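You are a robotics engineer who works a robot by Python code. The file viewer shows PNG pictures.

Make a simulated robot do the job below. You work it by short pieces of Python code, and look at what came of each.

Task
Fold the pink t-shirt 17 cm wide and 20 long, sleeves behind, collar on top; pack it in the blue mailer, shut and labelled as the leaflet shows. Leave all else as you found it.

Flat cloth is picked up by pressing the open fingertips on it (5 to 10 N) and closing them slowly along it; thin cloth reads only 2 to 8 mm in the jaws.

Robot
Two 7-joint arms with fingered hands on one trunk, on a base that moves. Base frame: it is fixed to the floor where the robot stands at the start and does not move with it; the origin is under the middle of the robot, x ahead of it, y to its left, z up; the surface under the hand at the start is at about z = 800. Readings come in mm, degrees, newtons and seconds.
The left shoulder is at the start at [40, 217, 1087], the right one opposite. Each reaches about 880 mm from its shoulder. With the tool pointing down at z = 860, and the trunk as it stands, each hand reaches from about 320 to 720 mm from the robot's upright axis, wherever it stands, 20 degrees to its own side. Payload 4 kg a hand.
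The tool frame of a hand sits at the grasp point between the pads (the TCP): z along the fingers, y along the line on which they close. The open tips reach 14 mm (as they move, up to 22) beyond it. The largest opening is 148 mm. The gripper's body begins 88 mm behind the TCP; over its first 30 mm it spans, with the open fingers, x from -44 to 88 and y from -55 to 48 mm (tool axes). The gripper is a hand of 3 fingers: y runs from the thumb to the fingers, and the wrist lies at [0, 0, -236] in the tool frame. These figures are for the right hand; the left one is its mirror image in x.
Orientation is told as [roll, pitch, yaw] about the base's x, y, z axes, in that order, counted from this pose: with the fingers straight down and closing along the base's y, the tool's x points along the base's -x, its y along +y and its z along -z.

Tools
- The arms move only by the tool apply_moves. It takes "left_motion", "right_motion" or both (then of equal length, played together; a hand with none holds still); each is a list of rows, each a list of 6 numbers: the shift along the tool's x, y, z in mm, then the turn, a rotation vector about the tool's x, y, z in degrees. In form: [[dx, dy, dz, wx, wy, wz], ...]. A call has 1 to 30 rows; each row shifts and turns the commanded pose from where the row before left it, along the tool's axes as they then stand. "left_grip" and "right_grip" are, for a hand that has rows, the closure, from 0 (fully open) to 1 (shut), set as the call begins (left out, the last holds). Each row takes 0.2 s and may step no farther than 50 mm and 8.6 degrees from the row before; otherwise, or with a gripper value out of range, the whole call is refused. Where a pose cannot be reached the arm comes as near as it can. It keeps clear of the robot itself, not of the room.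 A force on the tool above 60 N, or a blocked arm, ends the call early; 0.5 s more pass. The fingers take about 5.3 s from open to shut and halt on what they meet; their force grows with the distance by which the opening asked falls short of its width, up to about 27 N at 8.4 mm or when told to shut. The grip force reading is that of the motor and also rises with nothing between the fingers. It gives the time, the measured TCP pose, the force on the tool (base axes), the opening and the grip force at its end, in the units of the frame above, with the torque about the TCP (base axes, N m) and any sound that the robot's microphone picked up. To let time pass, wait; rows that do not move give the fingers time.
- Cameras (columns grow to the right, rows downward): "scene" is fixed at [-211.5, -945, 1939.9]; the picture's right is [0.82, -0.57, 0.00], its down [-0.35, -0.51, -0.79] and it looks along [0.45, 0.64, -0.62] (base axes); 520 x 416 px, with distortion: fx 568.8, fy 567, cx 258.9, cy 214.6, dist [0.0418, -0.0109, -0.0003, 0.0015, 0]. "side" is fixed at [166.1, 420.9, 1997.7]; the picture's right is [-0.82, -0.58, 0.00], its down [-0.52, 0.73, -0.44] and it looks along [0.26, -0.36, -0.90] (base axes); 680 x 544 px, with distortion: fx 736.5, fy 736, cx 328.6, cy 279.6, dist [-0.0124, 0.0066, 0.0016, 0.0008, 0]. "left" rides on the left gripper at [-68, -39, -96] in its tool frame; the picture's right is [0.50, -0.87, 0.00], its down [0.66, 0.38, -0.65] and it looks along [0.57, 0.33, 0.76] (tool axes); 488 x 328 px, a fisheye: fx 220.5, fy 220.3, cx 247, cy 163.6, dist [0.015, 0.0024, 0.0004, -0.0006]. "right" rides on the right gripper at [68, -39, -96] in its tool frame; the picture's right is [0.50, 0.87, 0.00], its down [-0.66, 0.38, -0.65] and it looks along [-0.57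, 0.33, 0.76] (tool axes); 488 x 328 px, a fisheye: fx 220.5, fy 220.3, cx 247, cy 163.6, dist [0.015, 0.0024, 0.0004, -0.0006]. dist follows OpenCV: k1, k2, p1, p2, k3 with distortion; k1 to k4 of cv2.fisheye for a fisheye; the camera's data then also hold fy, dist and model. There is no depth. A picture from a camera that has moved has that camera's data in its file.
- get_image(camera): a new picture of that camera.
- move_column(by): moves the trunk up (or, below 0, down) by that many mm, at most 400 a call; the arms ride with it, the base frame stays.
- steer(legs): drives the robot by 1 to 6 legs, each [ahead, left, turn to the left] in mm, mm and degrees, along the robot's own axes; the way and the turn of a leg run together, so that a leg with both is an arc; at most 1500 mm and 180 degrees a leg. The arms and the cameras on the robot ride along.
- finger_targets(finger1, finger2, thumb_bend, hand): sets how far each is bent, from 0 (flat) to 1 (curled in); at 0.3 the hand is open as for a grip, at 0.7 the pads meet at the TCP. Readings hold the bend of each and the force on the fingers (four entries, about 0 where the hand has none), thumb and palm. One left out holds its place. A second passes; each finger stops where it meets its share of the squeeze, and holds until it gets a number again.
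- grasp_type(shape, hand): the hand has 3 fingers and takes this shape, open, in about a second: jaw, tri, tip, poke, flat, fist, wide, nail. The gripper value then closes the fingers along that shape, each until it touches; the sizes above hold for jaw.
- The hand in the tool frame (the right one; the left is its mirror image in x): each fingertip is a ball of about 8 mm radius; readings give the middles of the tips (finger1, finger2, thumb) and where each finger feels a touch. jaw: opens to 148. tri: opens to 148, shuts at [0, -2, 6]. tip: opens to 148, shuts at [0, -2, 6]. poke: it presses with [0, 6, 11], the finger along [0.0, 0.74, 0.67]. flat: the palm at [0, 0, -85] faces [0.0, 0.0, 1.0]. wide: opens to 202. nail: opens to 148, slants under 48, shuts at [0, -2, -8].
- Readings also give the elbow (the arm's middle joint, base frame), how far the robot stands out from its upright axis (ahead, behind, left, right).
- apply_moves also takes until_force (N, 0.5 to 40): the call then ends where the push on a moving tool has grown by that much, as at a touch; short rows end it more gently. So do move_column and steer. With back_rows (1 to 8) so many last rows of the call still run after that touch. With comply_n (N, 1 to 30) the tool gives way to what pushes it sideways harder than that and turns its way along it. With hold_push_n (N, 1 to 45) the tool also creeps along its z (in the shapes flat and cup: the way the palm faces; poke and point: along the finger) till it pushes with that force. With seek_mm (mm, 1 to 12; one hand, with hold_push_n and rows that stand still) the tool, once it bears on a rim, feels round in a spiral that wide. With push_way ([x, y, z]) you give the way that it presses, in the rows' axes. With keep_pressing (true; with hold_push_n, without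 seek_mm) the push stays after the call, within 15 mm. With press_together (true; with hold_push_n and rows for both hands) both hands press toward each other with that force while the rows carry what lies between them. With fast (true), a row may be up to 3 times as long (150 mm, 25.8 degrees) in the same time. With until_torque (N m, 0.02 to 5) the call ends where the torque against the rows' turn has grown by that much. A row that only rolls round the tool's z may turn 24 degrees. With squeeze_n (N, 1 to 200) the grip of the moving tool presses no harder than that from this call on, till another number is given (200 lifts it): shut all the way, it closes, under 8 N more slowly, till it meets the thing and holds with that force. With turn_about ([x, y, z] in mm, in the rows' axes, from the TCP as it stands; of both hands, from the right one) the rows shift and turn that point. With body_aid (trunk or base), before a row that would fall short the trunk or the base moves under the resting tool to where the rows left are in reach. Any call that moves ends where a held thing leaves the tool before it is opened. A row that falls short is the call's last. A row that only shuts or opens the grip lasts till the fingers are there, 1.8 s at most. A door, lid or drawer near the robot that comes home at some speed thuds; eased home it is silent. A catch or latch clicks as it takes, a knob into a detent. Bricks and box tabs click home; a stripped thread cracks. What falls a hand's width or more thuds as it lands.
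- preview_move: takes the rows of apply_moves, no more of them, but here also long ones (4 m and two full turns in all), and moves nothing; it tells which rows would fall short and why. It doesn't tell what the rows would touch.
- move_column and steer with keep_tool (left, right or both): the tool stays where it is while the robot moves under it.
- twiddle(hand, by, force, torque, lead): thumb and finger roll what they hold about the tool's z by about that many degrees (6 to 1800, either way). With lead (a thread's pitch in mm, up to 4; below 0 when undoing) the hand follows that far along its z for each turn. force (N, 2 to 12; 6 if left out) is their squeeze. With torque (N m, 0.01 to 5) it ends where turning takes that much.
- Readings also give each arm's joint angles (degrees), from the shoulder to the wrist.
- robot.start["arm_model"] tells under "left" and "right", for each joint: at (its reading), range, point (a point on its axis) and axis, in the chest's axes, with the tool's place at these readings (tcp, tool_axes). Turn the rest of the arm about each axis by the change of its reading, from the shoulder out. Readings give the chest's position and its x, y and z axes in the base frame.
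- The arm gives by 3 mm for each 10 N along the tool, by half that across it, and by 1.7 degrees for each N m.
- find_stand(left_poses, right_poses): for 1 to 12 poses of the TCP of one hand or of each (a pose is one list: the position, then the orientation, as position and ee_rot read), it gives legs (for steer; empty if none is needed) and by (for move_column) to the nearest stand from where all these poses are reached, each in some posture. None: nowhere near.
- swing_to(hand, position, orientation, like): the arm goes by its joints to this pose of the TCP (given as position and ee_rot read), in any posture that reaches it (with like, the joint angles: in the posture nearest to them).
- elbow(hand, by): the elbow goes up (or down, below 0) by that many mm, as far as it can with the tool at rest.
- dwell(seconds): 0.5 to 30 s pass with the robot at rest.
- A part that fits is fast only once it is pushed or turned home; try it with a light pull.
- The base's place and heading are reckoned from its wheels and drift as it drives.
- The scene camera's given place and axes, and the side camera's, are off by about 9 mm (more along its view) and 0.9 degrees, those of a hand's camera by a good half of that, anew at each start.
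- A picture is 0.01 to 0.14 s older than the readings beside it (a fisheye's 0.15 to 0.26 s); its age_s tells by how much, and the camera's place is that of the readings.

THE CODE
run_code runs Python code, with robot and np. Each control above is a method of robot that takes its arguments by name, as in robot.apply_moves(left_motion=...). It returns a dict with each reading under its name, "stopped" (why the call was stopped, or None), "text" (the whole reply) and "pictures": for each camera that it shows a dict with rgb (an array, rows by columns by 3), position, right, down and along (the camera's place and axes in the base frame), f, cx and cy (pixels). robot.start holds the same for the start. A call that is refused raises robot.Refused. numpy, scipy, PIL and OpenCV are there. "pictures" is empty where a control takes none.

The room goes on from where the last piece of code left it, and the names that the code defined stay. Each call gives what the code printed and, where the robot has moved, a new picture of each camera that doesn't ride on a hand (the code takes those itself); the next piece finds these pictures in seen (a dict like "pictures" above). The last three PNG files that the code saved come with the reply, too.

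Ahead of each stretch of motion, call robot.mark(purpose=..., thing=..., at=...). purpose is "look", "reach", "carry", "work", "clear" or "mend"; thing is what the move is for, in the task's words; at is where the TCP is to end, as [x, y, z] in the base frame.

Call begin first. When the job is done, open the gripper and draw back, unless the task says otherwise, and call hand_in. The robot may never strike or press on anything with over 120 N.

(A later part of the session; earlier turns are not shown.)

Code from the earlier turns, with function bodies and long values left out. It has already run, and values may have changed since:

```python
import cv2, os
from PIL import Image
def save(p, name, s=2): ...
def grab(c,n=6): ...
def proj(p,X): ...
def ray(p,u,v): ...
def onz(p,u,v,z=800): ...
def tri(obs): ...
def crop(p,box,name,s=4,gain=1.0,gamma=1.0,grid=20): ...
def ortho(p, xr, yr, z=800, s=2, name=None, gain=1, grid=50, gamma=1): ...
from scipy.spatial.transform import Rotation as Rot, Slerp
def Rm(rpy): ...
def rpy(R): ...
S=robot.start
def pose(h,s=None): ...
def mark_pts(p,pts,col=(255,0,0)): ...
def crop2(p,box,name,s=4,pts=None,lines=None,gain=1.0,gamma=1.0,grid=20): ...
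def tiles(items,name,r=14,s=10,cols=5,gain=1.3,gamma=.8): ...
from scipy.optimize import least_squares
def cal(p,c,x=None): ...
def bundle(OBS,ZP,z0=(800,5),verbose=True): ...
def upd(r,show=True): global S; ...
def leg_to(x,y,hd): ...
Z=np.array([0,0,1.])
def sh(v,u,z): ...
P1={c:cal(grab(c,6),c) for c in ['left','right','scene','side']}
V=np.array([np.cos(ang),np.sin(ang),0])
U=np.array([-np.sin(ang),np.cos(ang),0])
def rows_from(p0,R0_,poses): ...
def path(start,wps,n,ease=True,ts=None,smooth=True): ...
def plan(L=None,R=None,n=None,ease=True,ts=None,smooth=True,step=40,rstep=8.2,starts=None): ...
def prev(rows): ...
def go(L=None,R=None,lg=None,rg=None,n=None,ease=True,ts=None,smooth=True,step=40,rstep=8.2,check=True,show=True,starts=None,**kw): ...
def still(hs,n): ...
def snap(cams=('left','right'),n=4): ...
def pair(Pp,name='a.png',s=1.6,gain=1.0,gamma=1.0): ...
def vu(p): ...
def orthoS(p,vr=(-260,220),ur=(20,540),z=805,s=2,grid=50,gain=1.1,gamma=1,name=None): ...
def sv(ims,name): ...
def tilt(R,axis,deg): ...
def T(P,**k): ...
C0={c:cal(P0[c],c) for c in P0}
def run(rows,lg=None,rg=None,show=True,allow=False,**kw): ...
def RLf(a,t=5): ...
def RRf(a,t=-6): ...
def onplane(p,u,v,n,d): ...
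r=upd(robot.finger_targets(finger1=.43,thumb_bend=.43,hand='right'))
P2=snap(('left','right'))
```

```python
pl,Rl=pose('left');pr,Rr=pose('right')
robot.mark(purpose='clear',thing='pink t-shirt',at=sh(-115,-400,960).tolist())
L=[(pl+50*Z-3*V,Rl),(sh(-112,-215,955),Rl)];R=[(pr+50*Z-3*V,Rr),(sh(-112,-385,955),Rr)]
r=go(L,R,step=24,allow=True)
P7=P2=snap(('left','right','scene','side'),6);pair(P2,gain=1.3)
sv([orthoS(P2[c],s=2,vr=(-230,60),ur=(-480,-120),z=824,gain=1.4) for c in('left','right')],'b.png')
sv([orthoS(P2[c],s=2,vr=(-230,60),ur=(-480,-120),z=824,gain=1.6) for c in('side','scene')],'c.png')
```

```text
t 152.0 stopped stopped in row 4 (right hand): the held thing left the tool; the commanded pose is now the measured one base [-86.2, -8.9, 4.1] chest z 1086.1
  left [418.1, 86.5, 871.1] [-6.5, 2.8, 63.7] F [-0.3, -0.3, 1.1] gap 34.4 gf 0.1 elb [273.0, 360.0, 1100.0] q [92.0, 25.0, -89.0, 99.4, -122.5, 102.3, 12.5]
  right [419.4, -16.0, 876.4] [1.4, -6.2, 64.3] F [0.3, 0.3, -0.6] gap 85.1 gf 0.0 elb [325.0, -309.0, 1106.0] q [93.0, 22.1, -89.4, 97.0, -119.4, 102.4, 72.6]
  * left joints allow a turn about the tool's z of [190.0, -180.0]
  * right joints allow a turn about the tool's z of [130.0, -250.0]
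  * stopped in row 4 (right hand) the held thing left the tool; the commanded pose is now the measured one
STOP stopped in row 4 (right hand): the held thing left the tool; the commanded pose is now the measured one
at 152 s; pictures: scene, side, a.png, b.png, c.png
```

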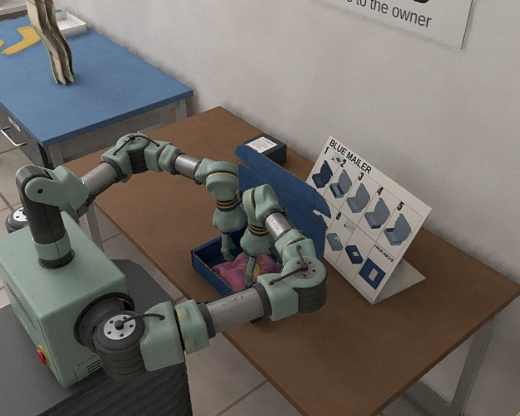

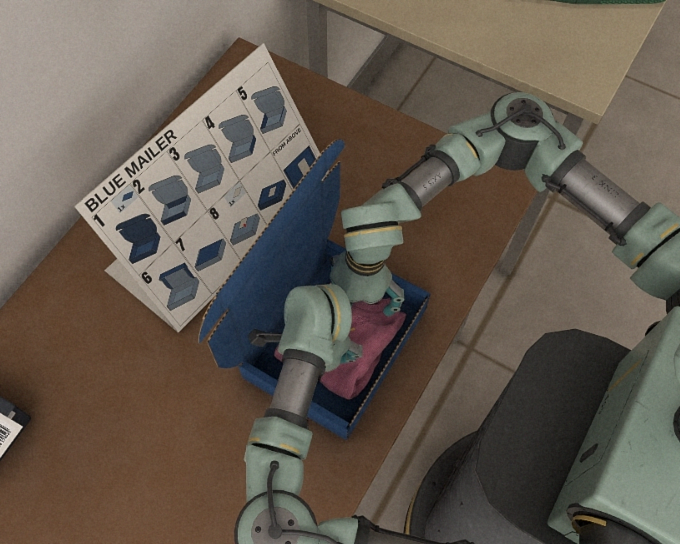

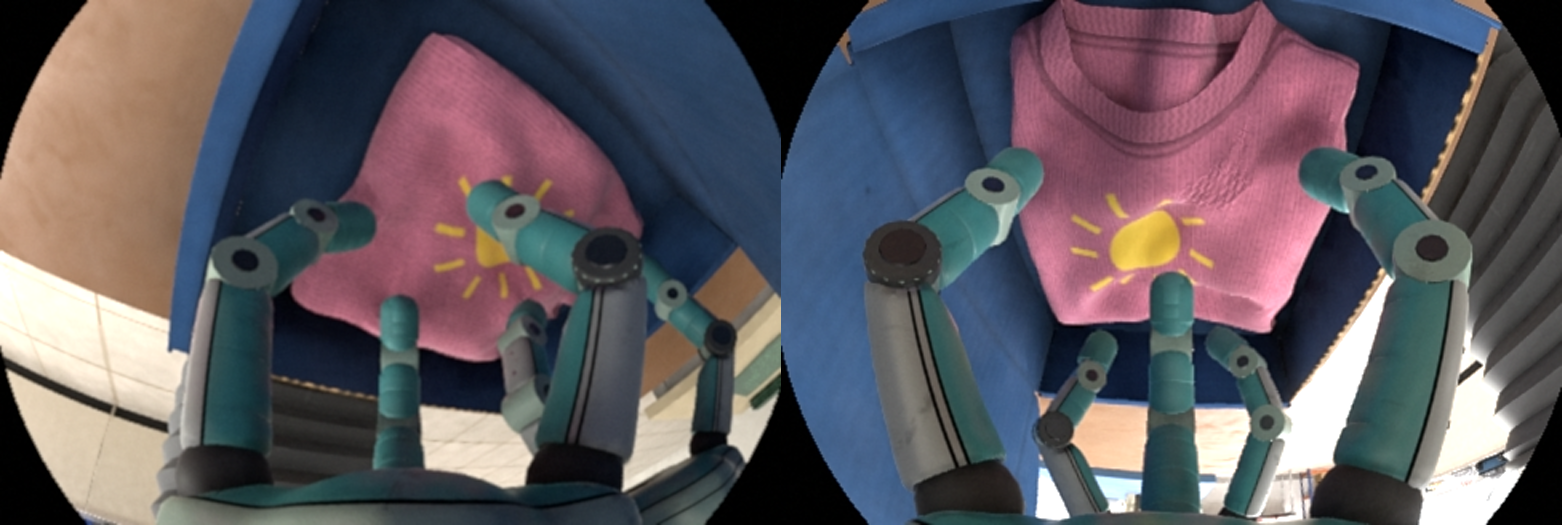

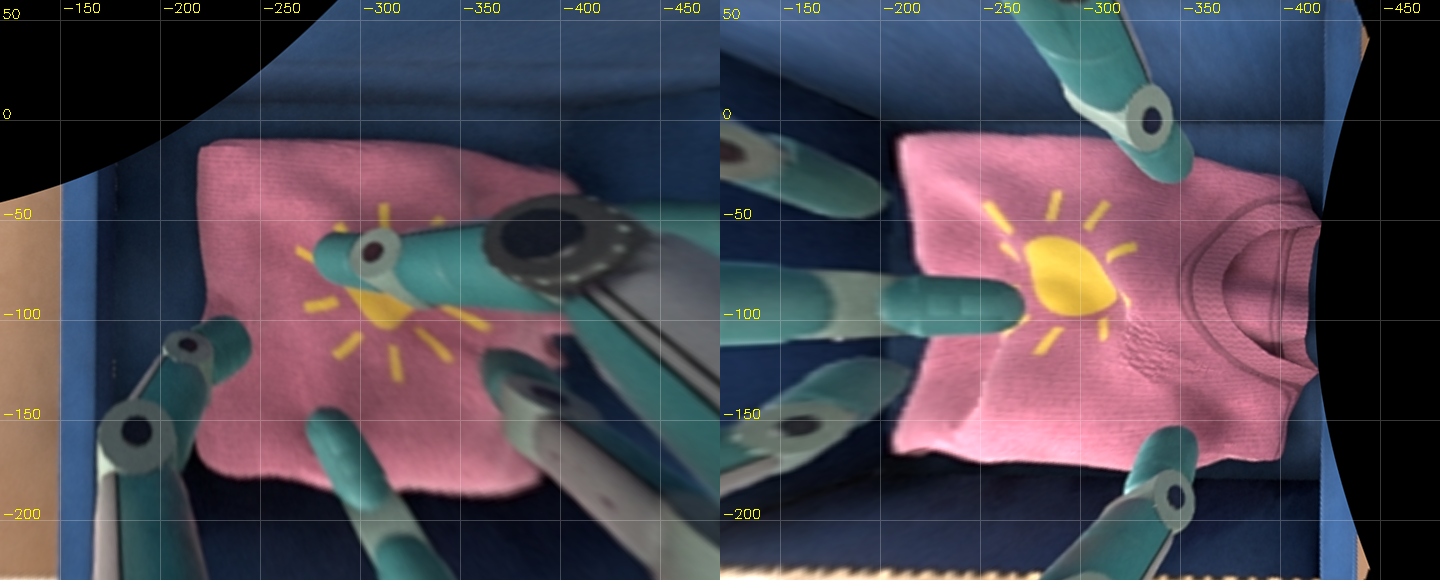

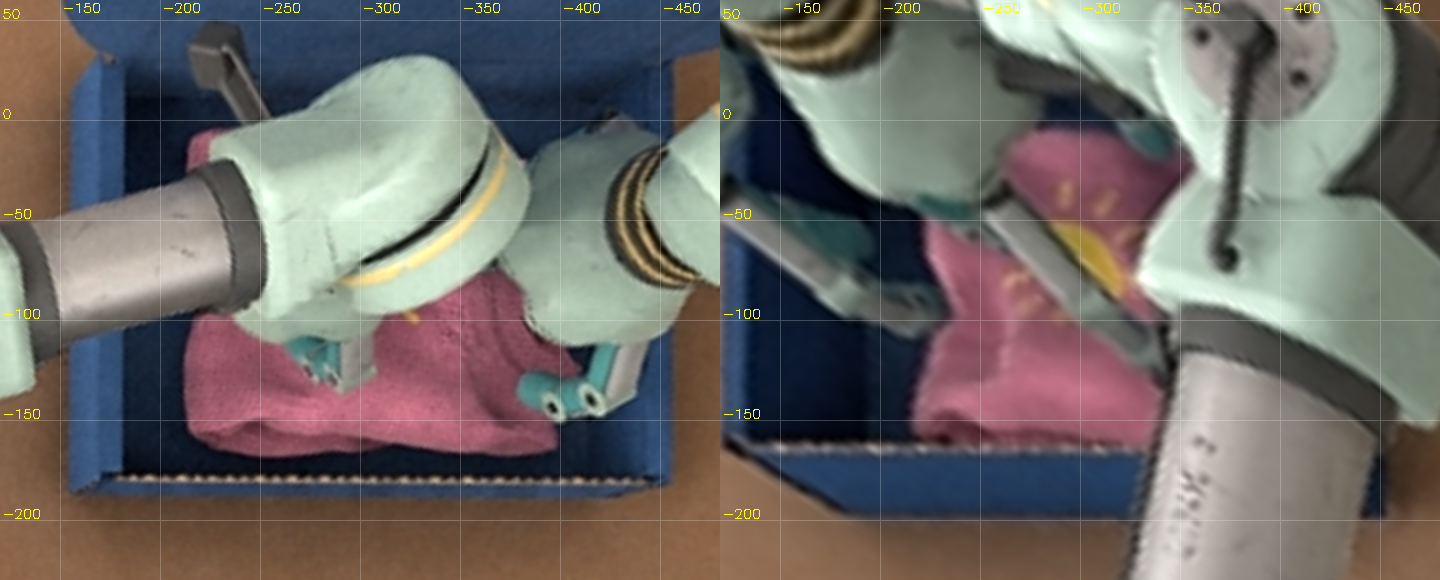

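```python
def planeview(p,O,ex,ey,xr,yr,s=3,gain=1.6,gamma=.8,grid=20):
    xs=np.arange(xr[0],xr[1],1/s);ys=np.arange(yr[1],yr[0],-1/s)
    XX,YY=np.meshgrid(xs,ys);W=O+XX[...,None]*ex+YY[...,None]*ey
    uv=proj(p,W.reshape(-1,3)).reshape(XX.shape+(2,)).astype(np.float32)
    a=cv2.remap(p['rgbf'].astype(np.float32),uv[...,0],uv[...,1],cv2.INTER_CUBIC)
    a=np.clip(255*np.clip(a*gain/255,0,1)**gamma,0,255).astype(np.uint8)
    for x in range(int(np.ceil(xr[0]/grid)*grid),int(xr[1]),grid):
        c=int((x-xr[0])*s);cv2.line(a,(c,0),(c,8),(255,255,0),1);cv2.putText(a,str(x),(c-12,20),0,.38,(255,255,0),1)
    for y in range(int(np.ceil(yr[0]/grid)*grid),int(yr[1]),grid):
        r=int((yr[1]-y)*s);cv2.line(a,(0,r),(8,r),(255,255,0),1);cv2.putText(a,str(y),(10,r+4),0,.38,(255,255,0),1)
        for x in range(int(np.ceil(xr[0]/grid)*grid),int(xr[1]),grid): cv2.circle(a,(int((x-xr[0])*s),r),1,(255,255,0),-1)
    return a
O_=sh(19,-301,863)
Image.fromarray(planeview(P1['scene'],O_,-U,Z,(-220,220),(-70,280),s=3.3)).save('a.png')
Image.fromarray(planeview(C0['side'],O_,-U,Z,(-220,220),(-70,280),s=3.3)).save('b.png')
crop(P1['scene'],(185,135,335,330),'c.png',7,1.8,.8)
```

```text
at 152 s; pictures: a.png, b.png, c.png
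```

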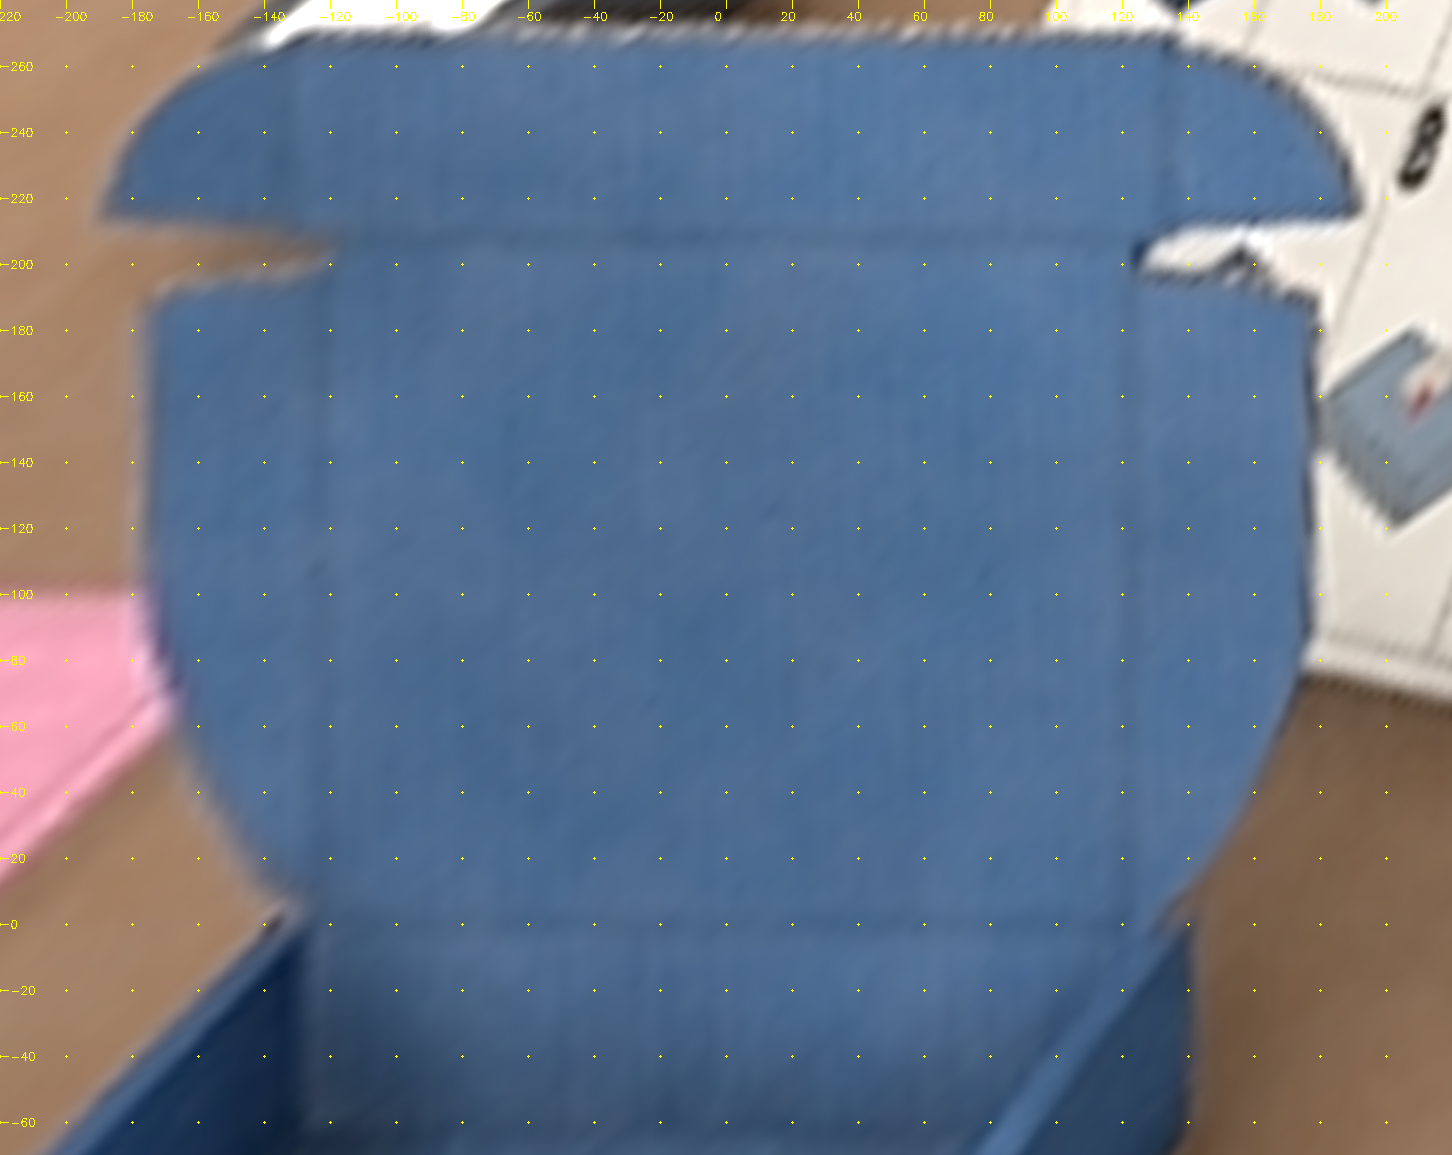

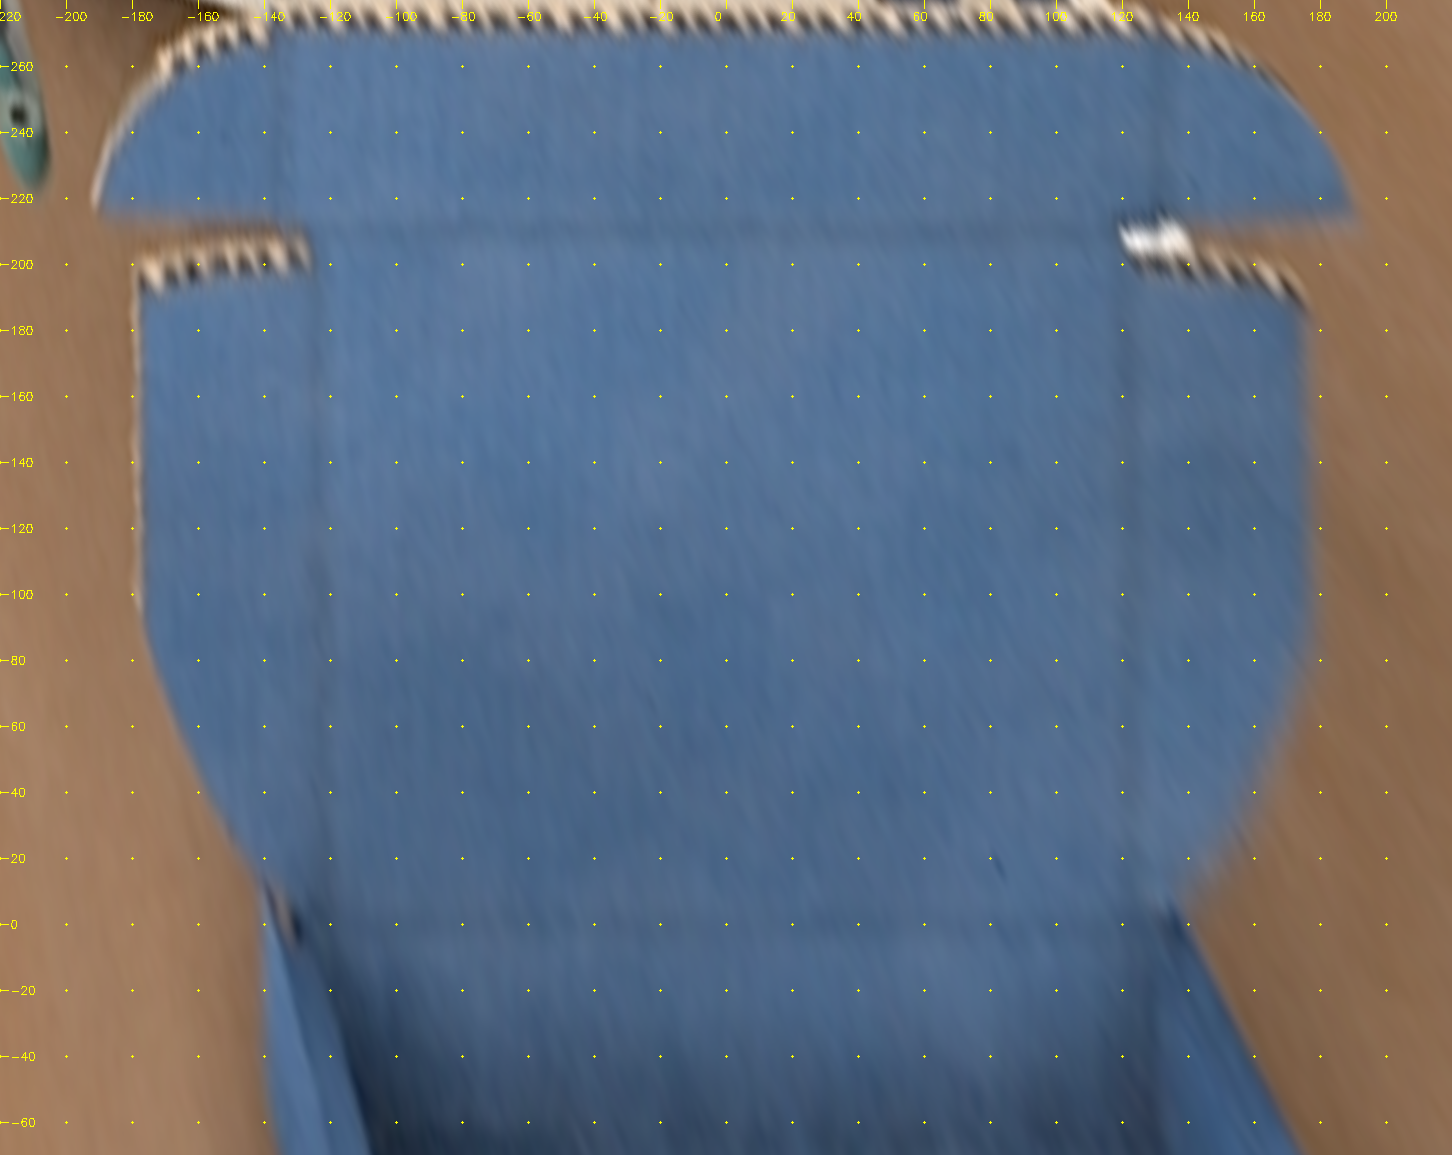

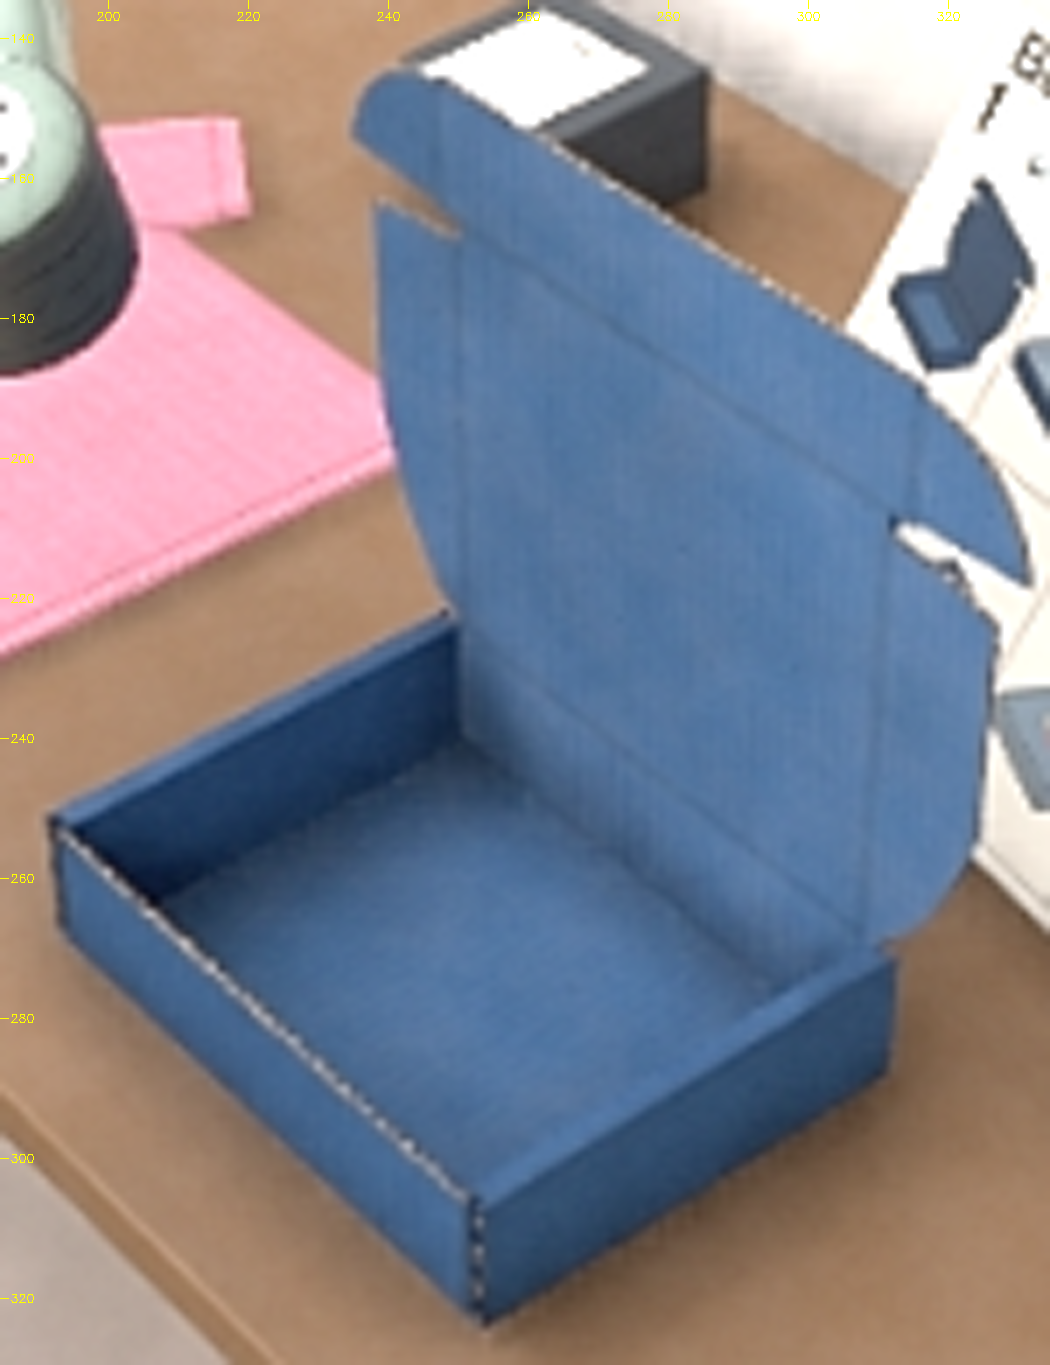

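```python
UC=-301.5
RL0=tilt(Rm([0,0,34.15]),V,-15);RR0=tilt(Rm([0,0,154.15]),V,15)
L=[(sh(-112,-228,935),tilt(Rm([0,0,60]),V,-6)),(sh(-118,-120,1040),tilt(Rm([0,0,46]),V,-11)),(sh(-50,-62,1095),tilt(Rm([0,0,37]),V,-14)),(sh(14,-62,1105),RL0)]
R=[(sh(-116,-365,938),tilt(Rm([0,0,80]),V,6)),(sh(-118,2*UC+120,1040),tilt(Rm([0,0,118]),V,11)),(sh(-50,2*UC+62,1095),tilt(Rm([0,0,144]),V,14)),(sh(14,2*UC+62,1105),RR0)]
robot.mark(purpose='reach',thing='blue mailer flaps',at=sh(16,UC+157,1046).tolist())
r=go(L,R,lg=.7,rg=.7,ts=[0,.2,.55,.82,1],step=36)
P8=P2=snap(('left','right','scene','side'),8)
crop(P2['left'],(0,0,488,328),'a.png',3,1.3,.85);crop(P2['right'],(0,0,488,328),'b.png',3,1.3,.85)
orthoS(P2['side'],s=3.5,vr=(-230,60),ur=(-480,-120),z=824,gain=1.6,name='c.png')
```

```text
t 156.8 stopped None base [-86.2, -8.9, 4.1] chest z 1086.1
  left [508.1, 271.7, 1105.3] [-13.1, 7.5, 33.3] F [0.1, 1.3, 1.4] gap 44.8 gf 0.1 elb [235.0, 359.0, 1242.0] q [118.0, 25.3, -103.3, 41.5, -104.3, 129.6, -86.5]
  right [542.2, -207.2, 1105.5] [-13.2, -7.6, 154.9] F [0.0, 0.4, -0.4] gap 43.3 gf 0.1 elb [282.0, -328.0, 1246.0] q [119.0, 24.6, -107.2, 40.5, -100.3, 128.2, -87.2]
  * left joints allow a turn about the tool's z of [80.0, -280.0]
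  * right joints allow a turn about the tool's z of [280.0, -80.0]
at 157 s; pictures: scene, side, a.png, b.png, c.png
```

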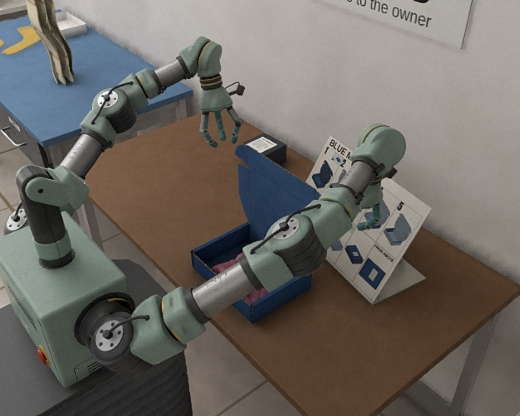

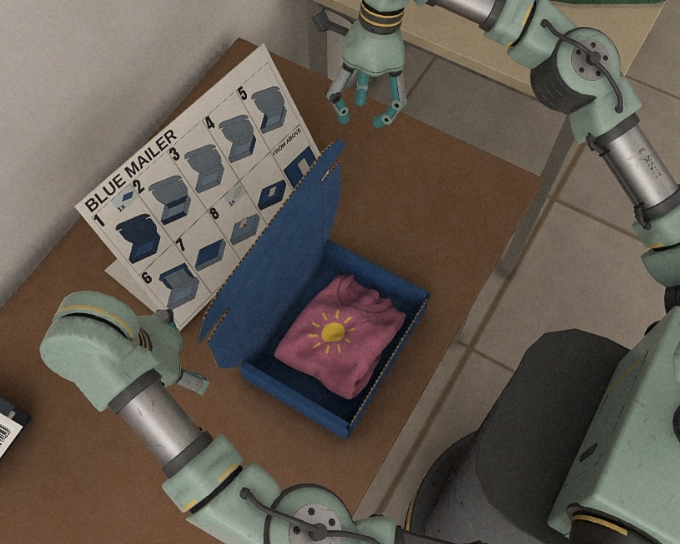

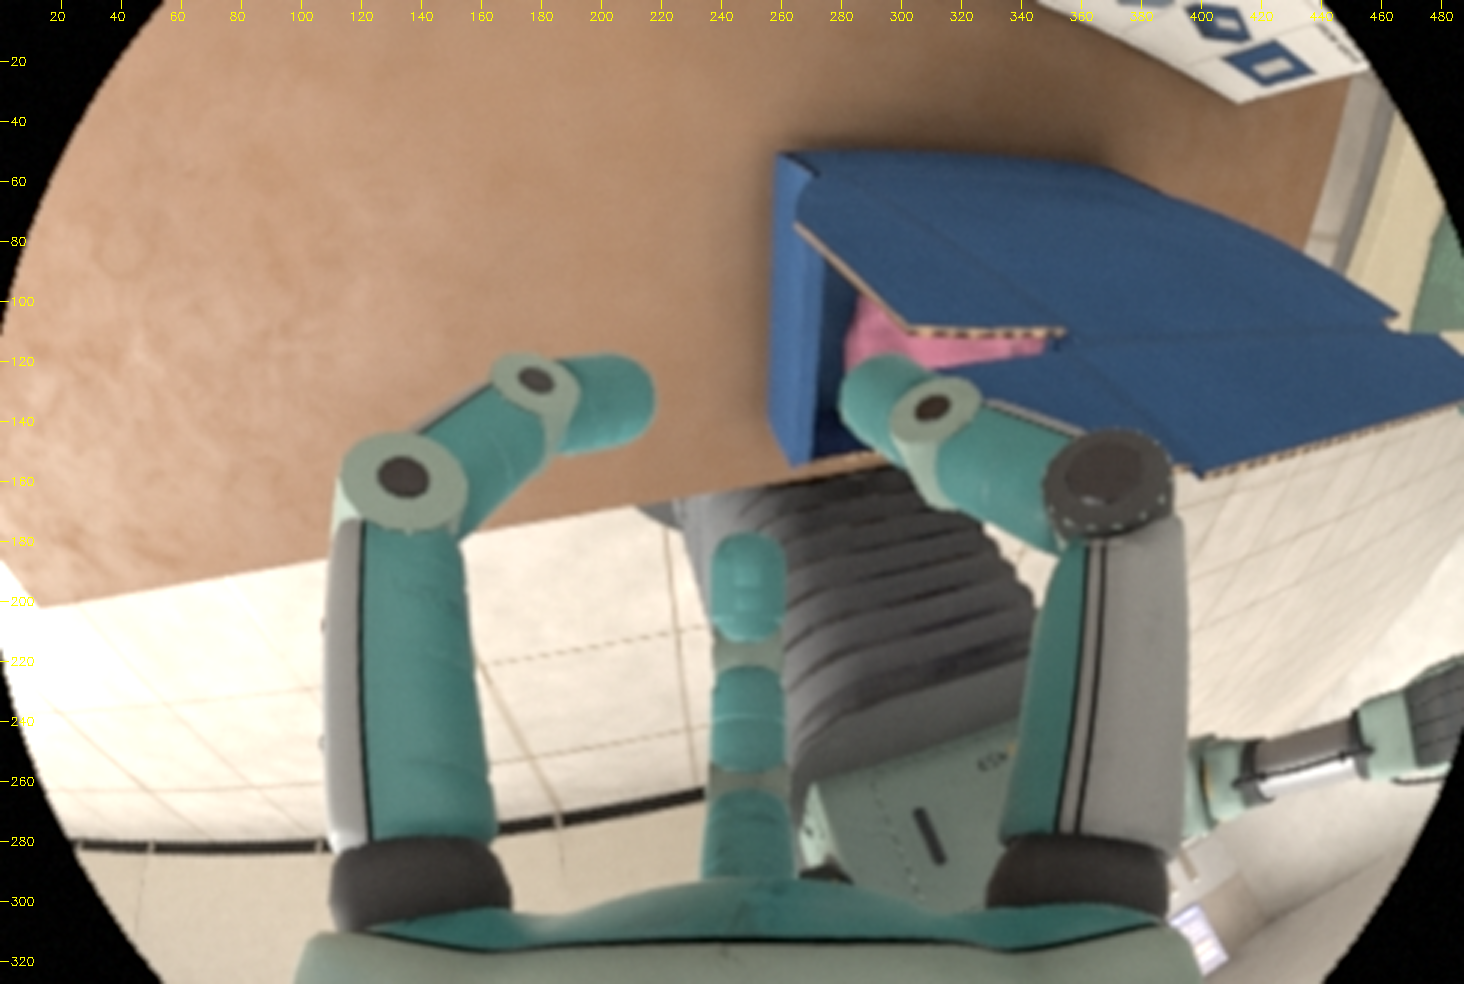

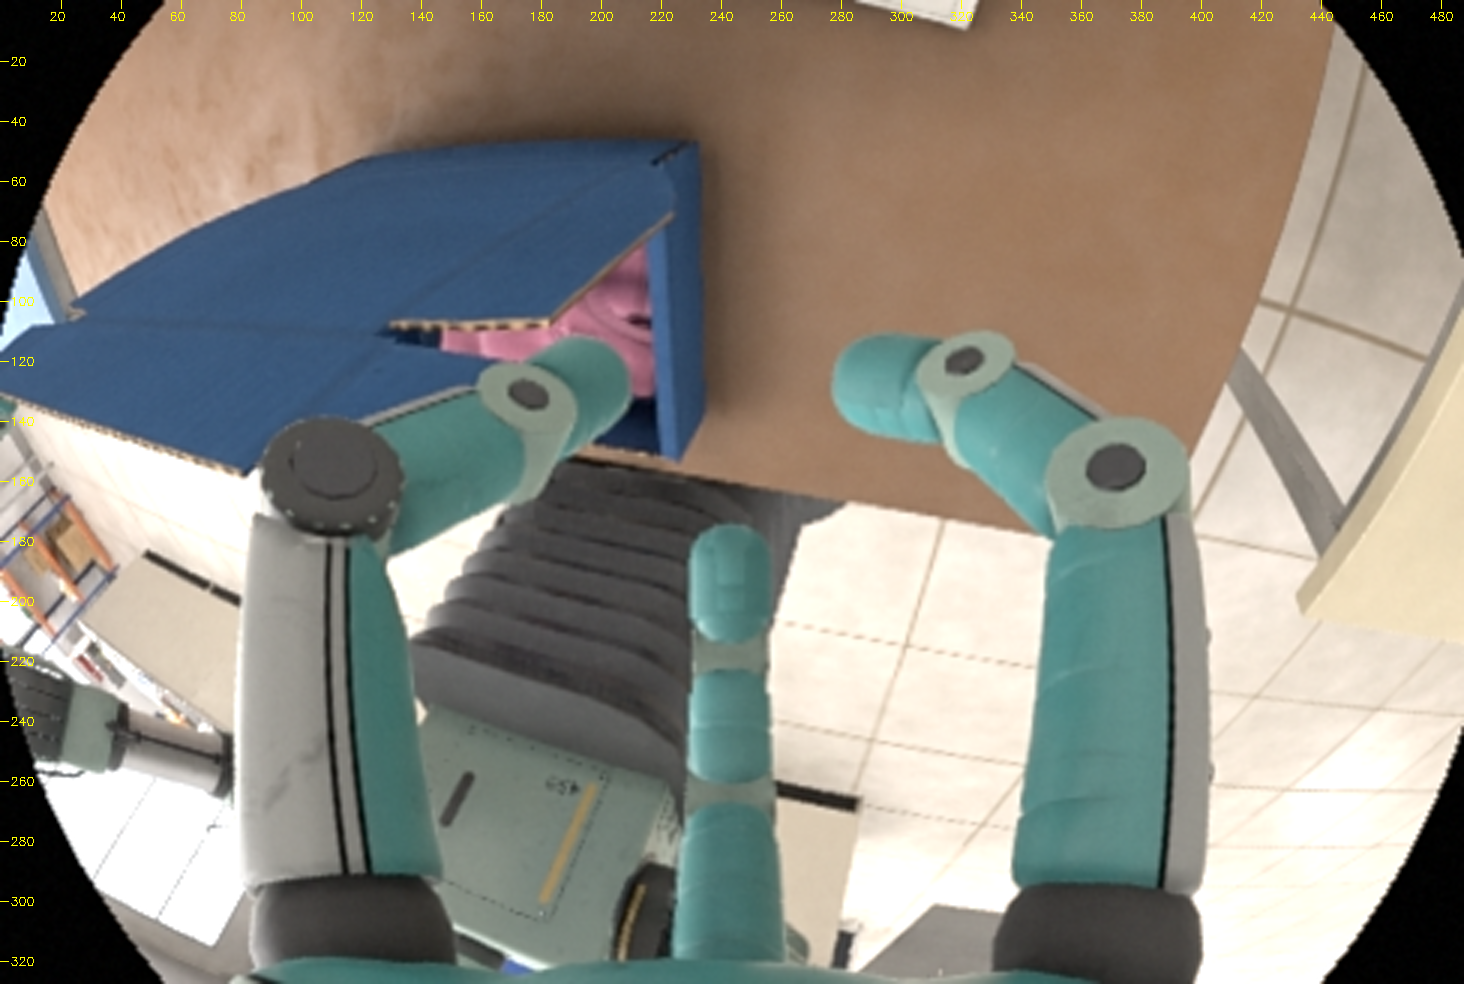

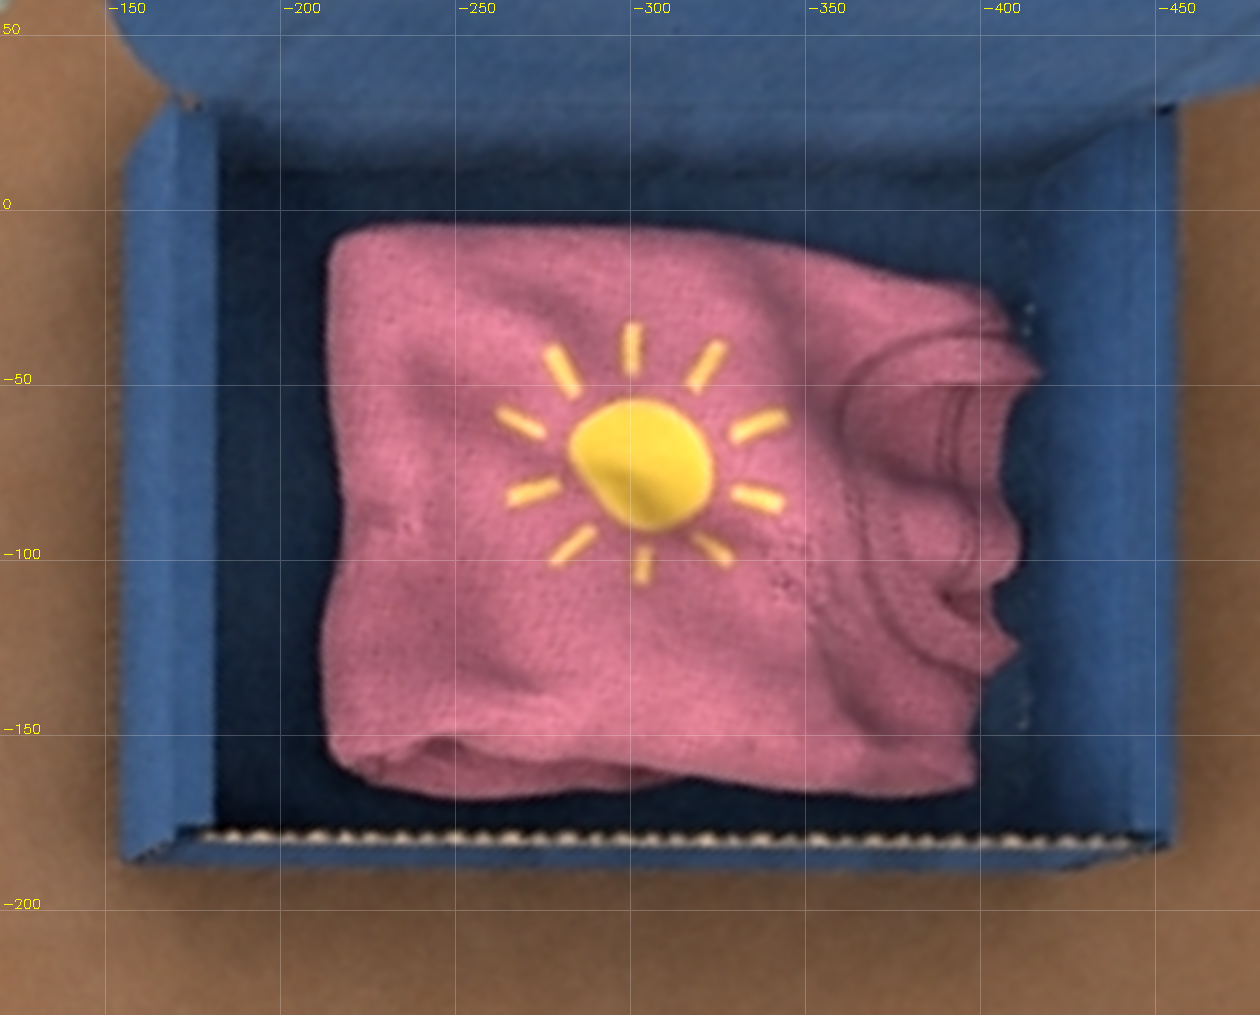

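```python
BX=dict(v=13.,u=-301.5,yaw=0.,lid=90.,dL=0.,dR=0.,fr=0.,eL=0.,eR=0.,H=63.,D=204.)
def boxframe(B):
    a=np.radians(B['yaw']);eb=-(np.cos(a)*V+np.sin(a)*U);ea=np.cos(a)*U-np.sin(a)*V
    return sh(B['v'],B['u'],800.3),ea,eb   # hinge line middle on the table; ea = left, eb = toward the robot
def bp(B,a,b,z):
    O,ea,eb=boxframe(B);return O+a*ea+b*eb+z*Z
def lidframe(B):
    O,ea,eb=boxframe(B);f=np.radians(B['lid']);el=np.cos(f)*eb+np.sin(f)*Z;en=np.sin(f)*eb-np.cos(f)*Z
    return O+B['H']*Z,ea,el,en   # en = inner normal
def lp(B,a,l,n=0):
    O,ea,el,en=lidframe(B);return O+a*ea+l*el+n*en
def dp(B,sg,s,l,n=0,th=None):
    O,ea,el,en=lidframe(B);t=np.radians(B['dL' if sg>0 else 'dR'] if th is None else th)
    es=sg*np.cos(t)*ea+np.sin(t)*en;nn=-sg*np.sin(t)*ea+np.cos(t)*en
    return O+sg*123*ea+l*el+s*es+n*nn
def frontframe(B):
    O,ea,el,en=lidframe(B);t=np.radians(B['fr'])
    return O+B.get('L',208)*el,ea,np.cos(t)*el+np.sin(t)*en,-np.sin(t)*el+np.cos(t)*en
def fp(B,a,m,n=0):
    O,ea,em,en=frontframe(B);return O+a*ea+m*em+n*en
def ep(B,sg,s,m,n=0,th=None):
    O,ea,em,en=frontframe(B);t=np.radians(B['eL' if sg>0 else 'eR'] if th is None else th)
    es=sg*np.cos(t)*ea+np.sin(t)*en;nn=-sg*np.sin(t)*ea+np.cos(t)*en
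    return O+sg*132.5*ea+m*em+s*es+n*nn
DUST=[(0,198),(54,190),(54,95),(49,72),(37,45),(22,20),(0,2)];EAR=[(0,2),(59,5),(54,24),(44,41),(26,54),(0,61)]
def boxlines(B):
    D=B['D'];H=B['H']
    Ls=[[bp(B,138,-1.5,z),bp(B,138,D,z),bp(B,-138,D,z),bp(B,-138,-1.5,z),bp(B,138,-1.5,z)] for z in(0,H)]
    Ls+=[[bp(B,s*126,0,H),bp(B,s*126,D,H)] for s in(1,-1)]
    Ls+=[[lp(B,123,0),lp(B,123,208),lp(B,-123,208),lp(B,-123,0)]]
    Ls+=[[fp(B,132.5,2),fp(B,132.5,61),fp(B,-132.5,61),fp(B,-132.5,2)]]
    for sg in(1,-1): Ls+=[[dp(B,sg,*q) for q in DUST],[ep(B,sg,*q) for q in EAR]]
    return Ls
DRIFT=np.array([-5.5,-4.5,0.])   # odometry frame minus true frame: v,u,deg about the box
def fix(p,dr=None):
    dr=DRIFT if dr is None else dr
    p=cal(p,p['cam']);c=sh(-80,-300,0);R_=Rot.from_euler('z',dr[2],degrees=True).as_matrix()
    p['position']=c+R_@(p['position']-c)+dr[0]*V+dr[1]*U
    for k in('right','down','along'): p[k]=R_@p[k]
    return p
obs=[('left',lambda B:bp(B,138,-1.5,0),(258.7,50.7)),('left',lambda B:bp(B,138,B['D'],B['H']),(263.7,155)),('left',lambda B:dp(B,1,54,190),(302.5,109)),('left',lambda B:dp(B,1,0,198),(354.7,110.7)),('left',lambda B:fp(B,132.5,61),(399.7,158.3)),('left',lambda B:dp(B,-1,54,190),(465.3,105.3)),
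('right',lambda B:bp(B,-138,-1.5,0),(232.3,47)),('right',lambda B:bp(B,-138,B['D'],B['H']),(226.7,153.3)),('right',lambda B:dp(B,-1,54,190),(183.7,106.7)),('right',lambda B:dp(B,-1,0,198),(129.7,108)),('right',lambda B:fp(B,-132.5,61),(82,157.3)),('right',lambda B:dp(B,1,54,190),(23.7,101.3))]
def fitB(B,keys,obs,P,show=True):
    def res(x):
        b=dict(B);b.update(zip(keys,x))
        return np.concatenate([proj(P[c] if isinstance(c,str) else c,f(b))[0]-uv for c,f,uv in obs])
    s=least_squares(res,[B[k] for k in keys]);b=dict(B);b.update(zip(keys,s.x))
    if show: print({k:round(b[k],1) for k in keys},'res',res(s.x).round(1).reshape(-1,2).tolist())
    return b
BX=fitB(BX,['v','u','yaw','lid','D','H','fr'],obs,P8)
crop2(P8['left'],(230,20,488,200),'a.png',5,lines=boxlines(BX),gain=1.3);crop2(P8['right'],(0,20,258,200),'b.png',5,lines=boxlines(BX),gain=1.3)
tips=[pose(h)[0]+pose(h)[1]@np.array(x) for h in('left','right') for x in S[h+'_fingertips']]
crop2(fix(P8['side']),(140,70,450,450),'c.png',4,lines=boxlines(BX),pts=tips,gain=1.5)
```

```text
{'v': np.float64(11.5), 'u': np.float64(-299.0), 'yaw': np.float64(-0.6), 'lid': np.float64(90.3), 'D': np.float64(200.9), 'H': np.float64(61.5), 'fr': np.float64(1.0)} res [[-0.7, -0.9], [0.2, -0.3], [-1.6, 0.5], [0.0, -0.7], [0.6, 0.8], [1.9, -0.3], [0.7, 0.8], [-0.8, 0.4], [0.3, 0.6], [1.0, -0.5], [0.3, -0.6], [-0.8, 0.3]]
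at 157 s; pictures: a.png, b.png, c.png
```

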